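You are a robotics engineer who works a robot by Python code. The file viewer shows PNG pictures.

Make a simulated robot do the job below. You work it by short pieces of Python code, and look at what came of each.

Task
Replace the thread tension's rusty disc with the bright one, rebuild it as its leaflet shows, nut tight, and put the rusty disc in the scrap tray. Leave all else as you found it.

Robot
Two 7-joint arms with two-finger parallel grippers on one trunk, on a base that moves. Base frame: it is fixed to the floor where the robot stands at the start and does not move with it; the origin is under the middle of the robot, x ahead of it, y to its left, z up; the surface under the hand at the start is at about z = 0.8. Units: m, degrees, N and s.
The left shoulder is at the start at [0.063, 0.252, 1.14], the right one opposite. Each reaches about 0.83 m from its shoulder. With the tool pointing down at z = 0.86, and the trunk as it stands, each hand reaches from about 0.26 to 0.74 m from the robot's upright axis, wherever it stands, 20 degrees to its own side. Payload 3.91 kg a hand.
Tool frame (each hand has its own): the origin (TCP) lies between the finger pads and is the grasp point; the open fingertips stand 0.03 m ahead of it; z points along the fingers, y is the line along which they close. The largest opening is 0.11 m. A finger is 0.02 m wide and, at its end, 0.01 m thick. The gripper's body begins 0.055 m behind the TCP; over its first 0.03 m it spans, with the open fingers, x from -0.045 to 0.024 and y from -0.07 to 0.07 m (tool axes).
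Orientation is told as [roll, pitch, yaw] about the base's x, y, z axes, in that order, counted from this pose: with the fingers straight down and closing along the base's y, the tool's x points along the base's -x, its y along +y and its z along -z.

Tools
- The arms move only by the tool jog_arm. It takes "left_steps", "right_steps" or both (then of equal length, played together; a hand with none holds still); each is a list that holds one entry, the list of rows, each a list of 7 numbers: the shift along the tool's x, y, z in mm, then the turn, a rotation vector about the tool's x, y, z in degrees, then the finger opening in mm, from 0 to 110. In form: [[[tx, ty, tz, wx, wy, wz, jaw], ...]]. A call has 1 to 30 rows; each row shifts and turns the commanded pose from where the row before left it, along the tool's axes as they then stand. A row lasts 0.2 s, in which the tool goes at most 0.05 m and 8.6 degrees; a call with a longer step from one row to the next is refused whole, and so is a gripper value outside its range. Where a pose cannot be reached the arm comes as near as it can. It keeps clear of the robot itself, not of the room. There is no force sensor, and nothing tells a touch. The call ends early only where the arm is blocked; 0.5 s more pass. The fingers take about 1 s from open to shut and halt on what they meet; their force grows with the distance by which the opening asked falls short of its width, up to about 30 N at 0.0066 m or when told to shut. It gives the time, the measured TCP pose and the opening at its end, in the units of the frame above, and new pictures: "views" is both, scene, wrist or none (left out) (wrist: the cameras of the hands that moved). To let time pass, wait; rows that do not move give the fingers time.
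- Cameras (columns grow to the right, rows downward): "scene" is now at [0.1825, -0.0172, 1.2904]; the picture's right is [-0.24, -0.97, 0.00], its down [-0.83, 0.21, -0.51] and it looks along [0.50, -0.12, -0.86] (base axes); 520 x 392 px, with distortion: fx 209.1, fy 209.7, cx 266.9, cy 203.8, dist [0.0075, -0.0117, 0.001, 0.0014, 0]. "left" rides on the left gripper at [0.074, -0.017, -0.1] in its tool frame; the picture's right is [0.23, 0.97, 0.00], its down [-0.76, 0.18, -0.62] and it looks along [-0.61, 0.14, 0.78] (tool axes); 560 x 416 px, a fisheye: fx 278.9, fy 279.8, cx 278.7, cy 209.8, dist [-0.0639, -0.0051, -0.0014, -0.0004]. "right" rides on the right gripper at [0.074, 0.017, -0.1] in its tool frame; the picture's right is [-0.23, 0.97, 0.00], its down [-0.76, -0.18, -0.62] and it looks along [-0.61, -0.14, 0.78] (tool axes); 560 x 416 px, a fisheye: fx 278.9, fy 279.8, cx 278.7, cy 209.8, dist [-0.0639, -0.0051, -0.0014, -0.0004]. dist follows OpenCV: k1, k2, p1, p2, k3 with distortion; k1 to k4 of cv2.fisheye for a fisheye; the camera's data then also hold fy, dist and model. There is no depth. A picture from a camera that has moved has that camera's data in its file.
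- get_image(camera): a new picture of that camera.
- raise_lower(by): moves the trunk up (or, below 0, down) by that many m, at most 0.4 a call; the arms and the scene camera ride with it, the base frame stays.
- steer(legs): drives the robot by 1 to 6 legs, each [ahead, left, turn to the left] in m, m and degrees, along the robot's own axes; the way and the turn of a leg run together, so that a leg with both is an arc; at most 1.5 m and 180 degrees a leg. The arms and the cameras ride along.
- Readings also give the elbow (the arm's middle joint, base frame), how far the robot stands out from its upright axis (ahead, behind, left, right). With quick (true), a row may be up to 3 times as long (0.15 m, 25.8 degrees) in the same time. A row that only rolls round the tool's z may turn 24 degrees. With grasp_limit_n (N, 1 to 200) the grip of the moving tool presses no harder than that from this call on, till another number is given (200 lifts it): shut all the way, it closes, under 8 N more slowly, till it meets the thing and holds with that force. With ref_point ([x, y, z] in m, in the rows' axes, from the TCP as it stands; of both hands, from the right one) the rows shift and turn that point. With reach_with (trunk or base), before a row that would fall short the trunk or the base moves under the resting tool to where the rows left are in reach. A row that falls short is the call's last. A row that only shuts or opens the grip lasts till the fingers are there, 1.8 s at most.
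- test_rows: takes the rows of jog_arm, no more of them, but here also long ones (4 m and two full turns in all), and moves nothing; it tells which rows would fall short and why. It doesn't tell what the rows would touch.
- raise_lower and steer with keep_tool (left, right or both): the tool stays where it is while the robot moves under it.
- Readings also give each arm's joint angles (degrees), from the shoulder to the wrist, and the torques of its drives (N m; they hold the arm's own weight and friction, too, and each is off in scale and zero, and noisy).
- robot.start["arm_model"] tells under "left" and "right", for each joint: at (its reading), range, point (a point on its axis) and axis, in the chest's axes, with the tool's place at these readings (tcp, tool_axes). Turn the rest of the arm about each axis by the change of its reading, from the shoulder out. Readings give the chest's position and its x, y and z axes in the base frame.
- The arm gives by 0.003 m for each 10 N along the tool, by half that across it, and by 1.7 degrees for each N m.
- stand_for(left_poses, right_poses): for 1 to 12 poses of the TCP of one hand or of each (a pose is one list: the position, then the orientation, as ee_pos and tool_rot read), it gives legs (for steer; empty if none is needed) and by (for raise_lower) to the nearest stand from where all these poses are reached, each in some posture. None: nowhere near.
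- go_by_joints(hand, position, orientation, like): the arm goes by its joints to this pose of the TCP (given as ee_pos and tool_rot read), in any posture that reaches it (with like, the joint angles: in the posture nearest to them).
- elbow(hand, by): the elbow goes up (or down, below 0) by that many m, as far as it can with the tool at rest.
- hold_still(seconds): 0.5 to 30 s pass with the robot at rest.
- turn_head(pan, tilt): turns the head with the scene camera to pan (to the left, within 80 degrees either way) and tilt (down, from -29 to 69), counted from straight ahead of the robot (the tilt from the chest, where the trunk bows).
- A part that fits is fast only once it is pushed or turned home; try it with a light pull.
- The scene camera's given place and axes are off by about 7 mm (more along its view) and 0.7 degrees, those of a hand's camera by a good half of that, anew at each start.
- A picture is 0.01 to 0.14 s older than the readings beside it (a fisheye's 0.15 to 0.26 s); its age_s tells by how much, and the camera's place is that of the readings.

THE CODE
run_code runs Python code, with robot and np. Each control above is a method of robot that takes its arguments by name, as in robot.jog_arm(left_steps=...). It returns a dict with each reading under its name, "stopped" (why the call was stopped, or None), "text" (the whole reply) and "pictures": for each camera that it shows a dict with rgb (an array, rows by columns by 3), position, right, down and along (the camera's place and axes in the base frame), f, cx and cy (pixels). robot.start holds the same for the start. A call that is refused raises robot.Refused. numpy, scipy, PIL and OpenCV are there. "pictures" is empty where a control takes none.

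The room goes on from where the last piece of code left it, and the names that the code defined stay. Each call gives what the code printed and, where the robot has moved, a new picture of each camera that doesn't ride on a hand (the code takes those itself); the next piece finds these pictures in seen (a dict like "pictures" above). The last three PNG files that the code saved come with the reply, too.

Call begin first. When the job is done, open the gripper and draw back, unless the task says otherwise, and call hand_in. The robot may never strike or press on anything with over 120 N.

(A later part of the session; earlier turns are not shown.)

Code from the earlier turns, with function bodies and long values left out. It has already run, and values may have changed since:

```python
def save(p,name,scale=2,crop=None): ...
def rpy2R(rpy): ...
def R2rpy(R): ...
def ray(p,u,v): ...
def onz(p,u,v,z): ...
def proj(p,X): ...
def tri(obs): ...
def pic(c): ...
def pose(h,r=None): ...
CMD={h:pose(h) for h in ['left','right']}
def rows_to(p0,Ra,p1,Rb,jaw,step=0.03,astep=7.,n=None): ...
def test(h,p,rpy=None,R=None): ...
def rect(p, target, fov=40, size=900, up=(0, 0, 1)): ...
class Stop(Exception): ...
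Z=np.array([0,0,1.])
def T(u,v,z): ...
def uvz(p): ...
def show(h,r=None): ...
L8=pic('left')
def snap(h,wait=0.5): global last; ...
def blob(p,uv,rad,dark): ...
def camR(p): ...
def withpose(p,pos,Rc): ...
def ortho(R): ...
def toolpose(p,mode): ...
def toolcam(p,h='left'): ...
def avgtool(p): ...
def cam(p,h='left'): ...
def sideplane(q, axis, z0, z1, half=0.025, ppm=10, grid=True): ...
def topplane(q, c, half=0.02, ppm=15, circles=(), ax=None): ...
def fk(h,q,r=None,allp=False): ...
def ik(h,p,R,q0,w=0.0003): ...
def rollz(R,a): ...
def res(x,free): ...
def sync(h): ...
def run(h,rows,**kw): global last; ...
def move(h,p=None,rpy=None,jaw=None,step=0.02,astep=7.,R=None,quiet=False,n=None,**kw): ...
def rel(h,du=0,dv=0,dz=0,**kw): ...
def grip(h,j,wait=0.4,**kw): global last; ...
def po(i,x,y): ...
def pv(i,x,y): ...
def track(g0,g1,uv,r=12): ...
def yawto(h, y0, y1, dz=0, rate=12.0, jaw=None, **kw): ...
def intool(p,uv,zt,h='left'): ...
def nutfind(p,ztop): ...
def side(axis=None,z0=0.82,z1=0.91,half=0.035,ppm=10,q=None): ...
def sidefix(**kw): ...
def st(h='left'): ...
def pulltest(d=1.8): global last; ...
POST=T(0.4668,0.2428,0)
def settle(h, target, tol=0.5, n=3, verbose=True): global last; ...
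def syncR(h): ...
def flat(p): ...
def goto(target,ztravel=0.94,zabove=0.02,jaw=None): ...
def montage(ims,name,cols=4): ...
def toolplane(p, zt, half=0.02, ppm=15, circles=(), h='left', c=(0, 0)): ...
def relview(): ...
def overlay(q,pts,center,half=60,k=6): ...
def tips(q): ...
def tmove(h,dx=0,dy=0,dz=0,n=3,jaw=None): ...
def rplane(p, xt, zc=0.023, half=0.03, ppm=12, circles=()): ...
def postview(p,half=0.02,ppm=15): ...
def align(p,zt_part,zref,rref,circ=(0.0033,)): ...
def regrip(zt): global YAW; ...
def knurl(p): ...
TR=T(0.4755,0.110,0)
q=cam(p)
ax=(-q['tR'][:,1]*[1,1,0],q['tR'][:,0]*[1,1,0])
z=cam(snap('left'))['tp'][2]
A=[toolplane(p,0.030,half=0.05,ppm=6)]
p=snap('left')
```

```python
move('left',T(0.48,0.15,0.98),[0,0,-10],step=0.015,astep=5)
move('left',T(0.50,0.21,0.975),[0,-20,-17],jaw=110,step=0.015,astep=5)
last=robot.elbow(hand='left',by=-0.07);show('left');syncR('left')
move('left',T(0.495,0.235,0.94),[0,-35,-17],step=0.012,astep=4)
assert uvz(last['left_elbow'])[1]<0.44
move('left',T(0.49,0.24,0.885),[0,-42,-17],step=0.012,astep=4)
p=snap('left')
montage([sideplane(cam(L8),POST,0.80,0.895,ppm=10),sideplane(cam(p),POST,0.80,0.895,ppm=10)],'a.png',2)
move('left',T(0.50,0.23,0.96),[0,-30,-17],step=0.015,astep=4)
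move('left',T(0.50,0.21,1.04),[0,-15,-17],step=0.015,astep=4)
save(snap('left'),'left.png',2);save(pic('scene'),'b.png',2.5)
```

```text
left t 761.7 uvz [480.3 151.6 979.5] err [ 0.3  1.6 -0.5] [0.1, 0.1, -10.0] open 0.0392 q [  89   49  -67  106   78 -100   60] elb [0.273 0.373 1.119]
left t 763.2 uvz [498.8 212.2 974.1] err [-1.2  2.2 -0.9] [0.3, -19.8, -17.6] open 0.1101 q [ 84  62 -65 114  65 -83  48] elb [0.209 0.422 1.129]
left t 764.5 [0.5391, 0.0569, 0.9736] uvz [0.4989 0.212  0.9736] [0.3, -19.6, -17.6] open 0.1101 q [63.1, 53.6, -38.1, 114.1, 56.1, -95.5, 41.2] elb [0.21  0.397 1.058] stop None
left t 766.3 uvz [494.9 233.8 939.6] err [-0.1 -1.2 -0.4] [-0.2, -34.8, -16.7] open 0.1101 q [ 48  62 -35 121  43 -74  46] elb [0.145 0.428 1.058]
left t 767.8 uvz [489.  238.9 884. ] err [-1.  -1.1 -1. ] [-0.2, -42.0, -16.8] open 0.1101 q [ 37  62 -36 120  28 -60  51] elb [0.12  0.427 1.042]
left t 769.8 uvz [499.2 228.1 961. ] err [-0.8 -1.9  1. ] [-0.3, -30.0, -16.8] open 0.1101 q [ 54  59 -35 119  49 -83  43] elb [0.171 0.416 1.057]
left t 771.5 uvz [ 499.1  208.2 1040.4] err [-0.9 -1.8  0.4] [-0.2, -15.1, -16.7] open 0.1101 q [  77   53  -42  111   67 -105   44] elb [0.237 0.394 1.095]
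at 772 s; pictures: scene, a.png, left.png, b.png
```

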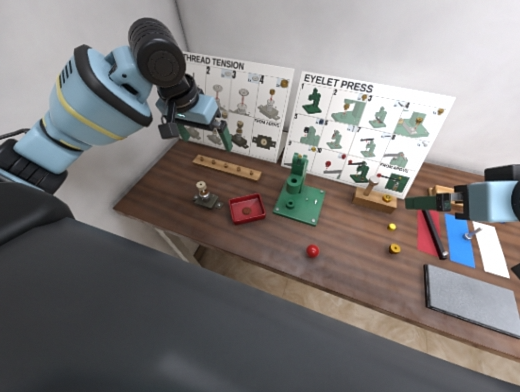

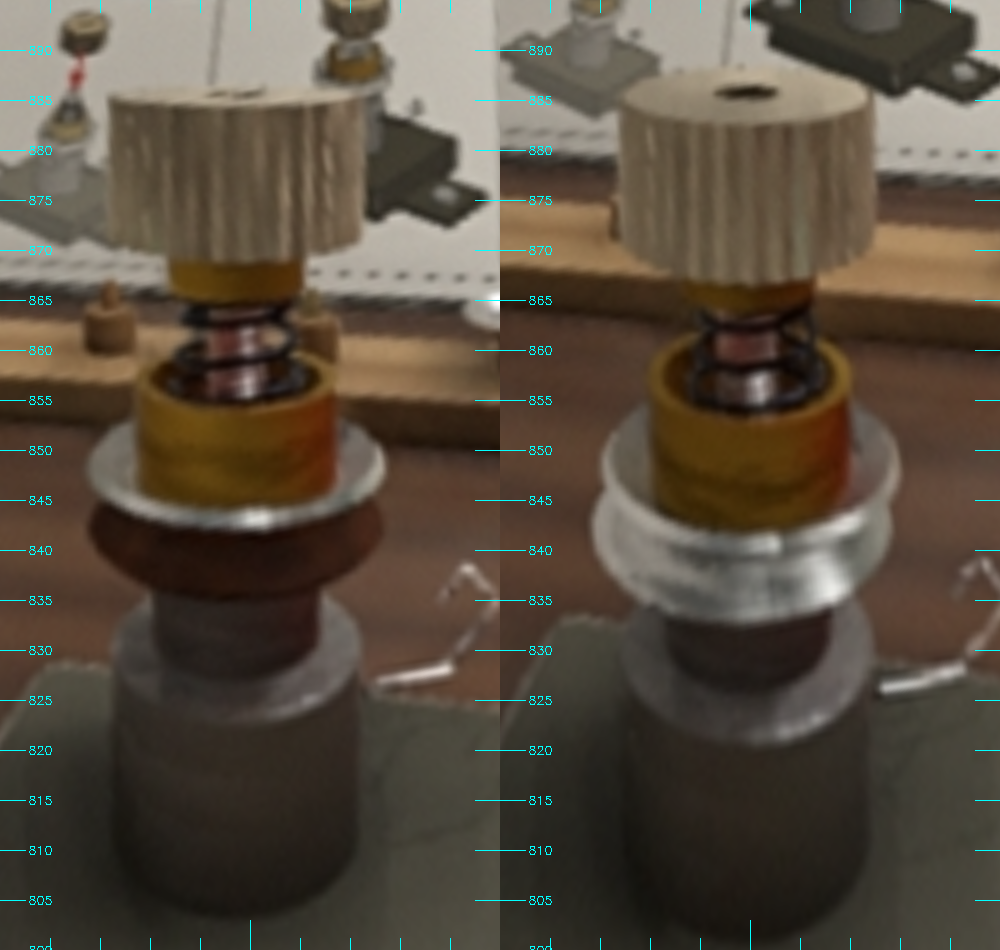

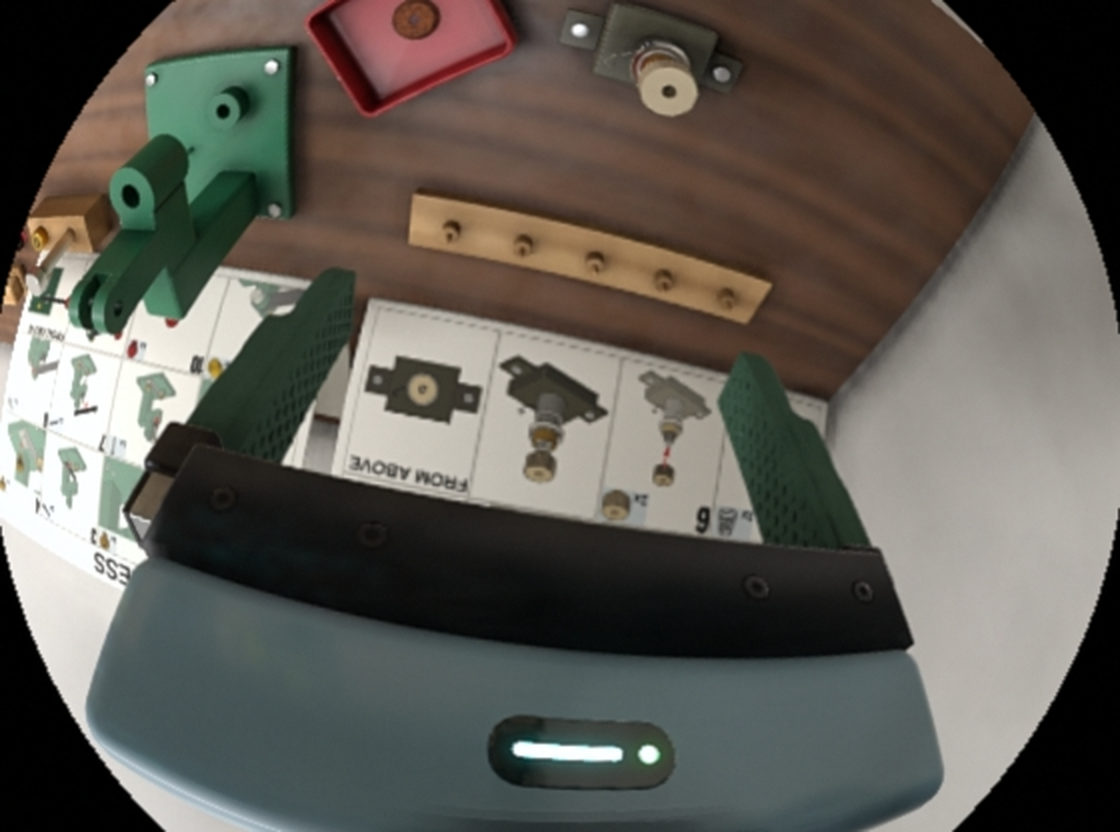

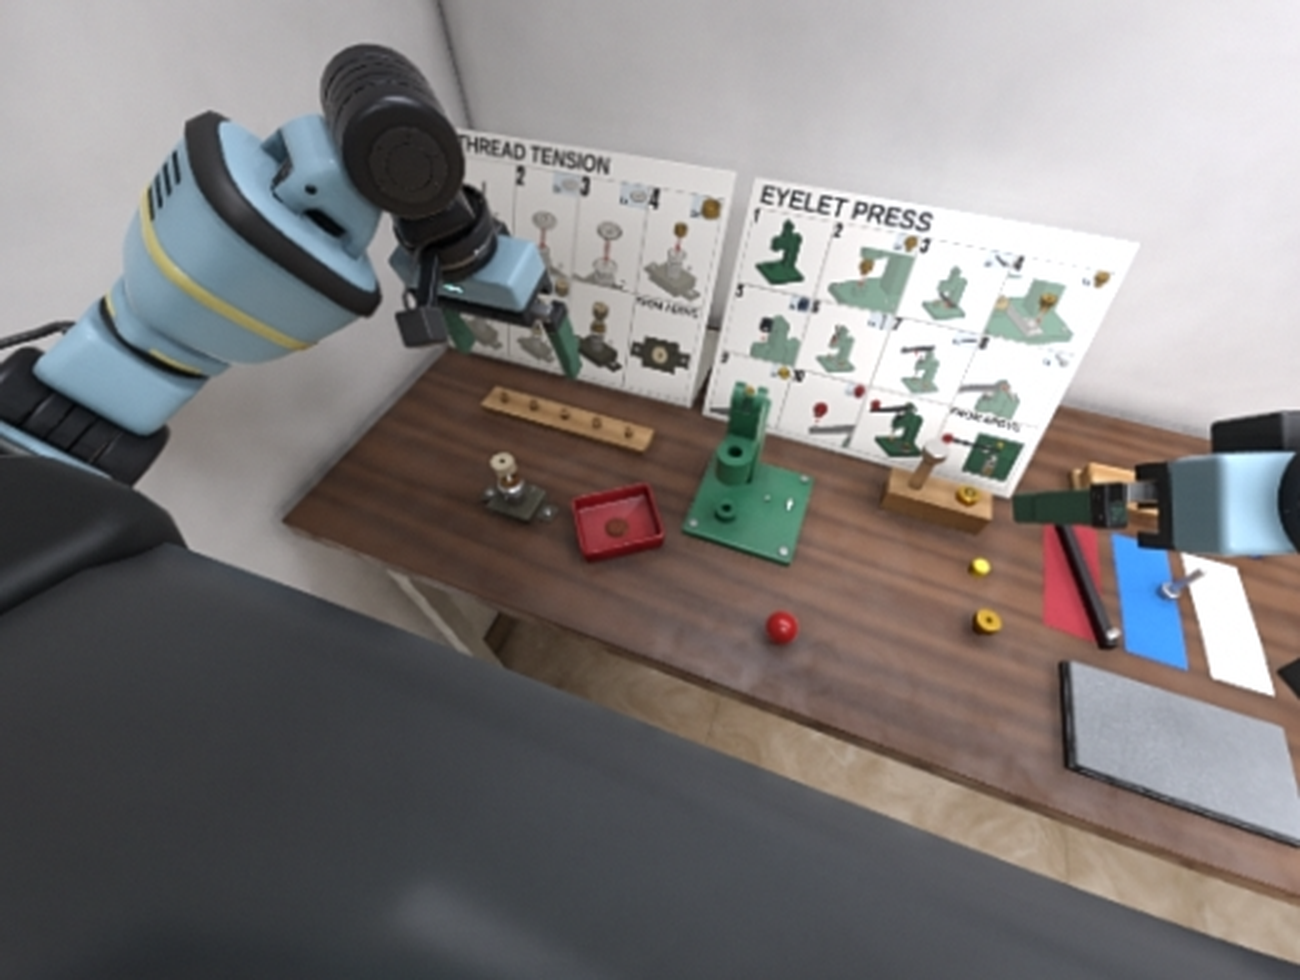

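Request:
hand_in()

```text
Handed in.
```

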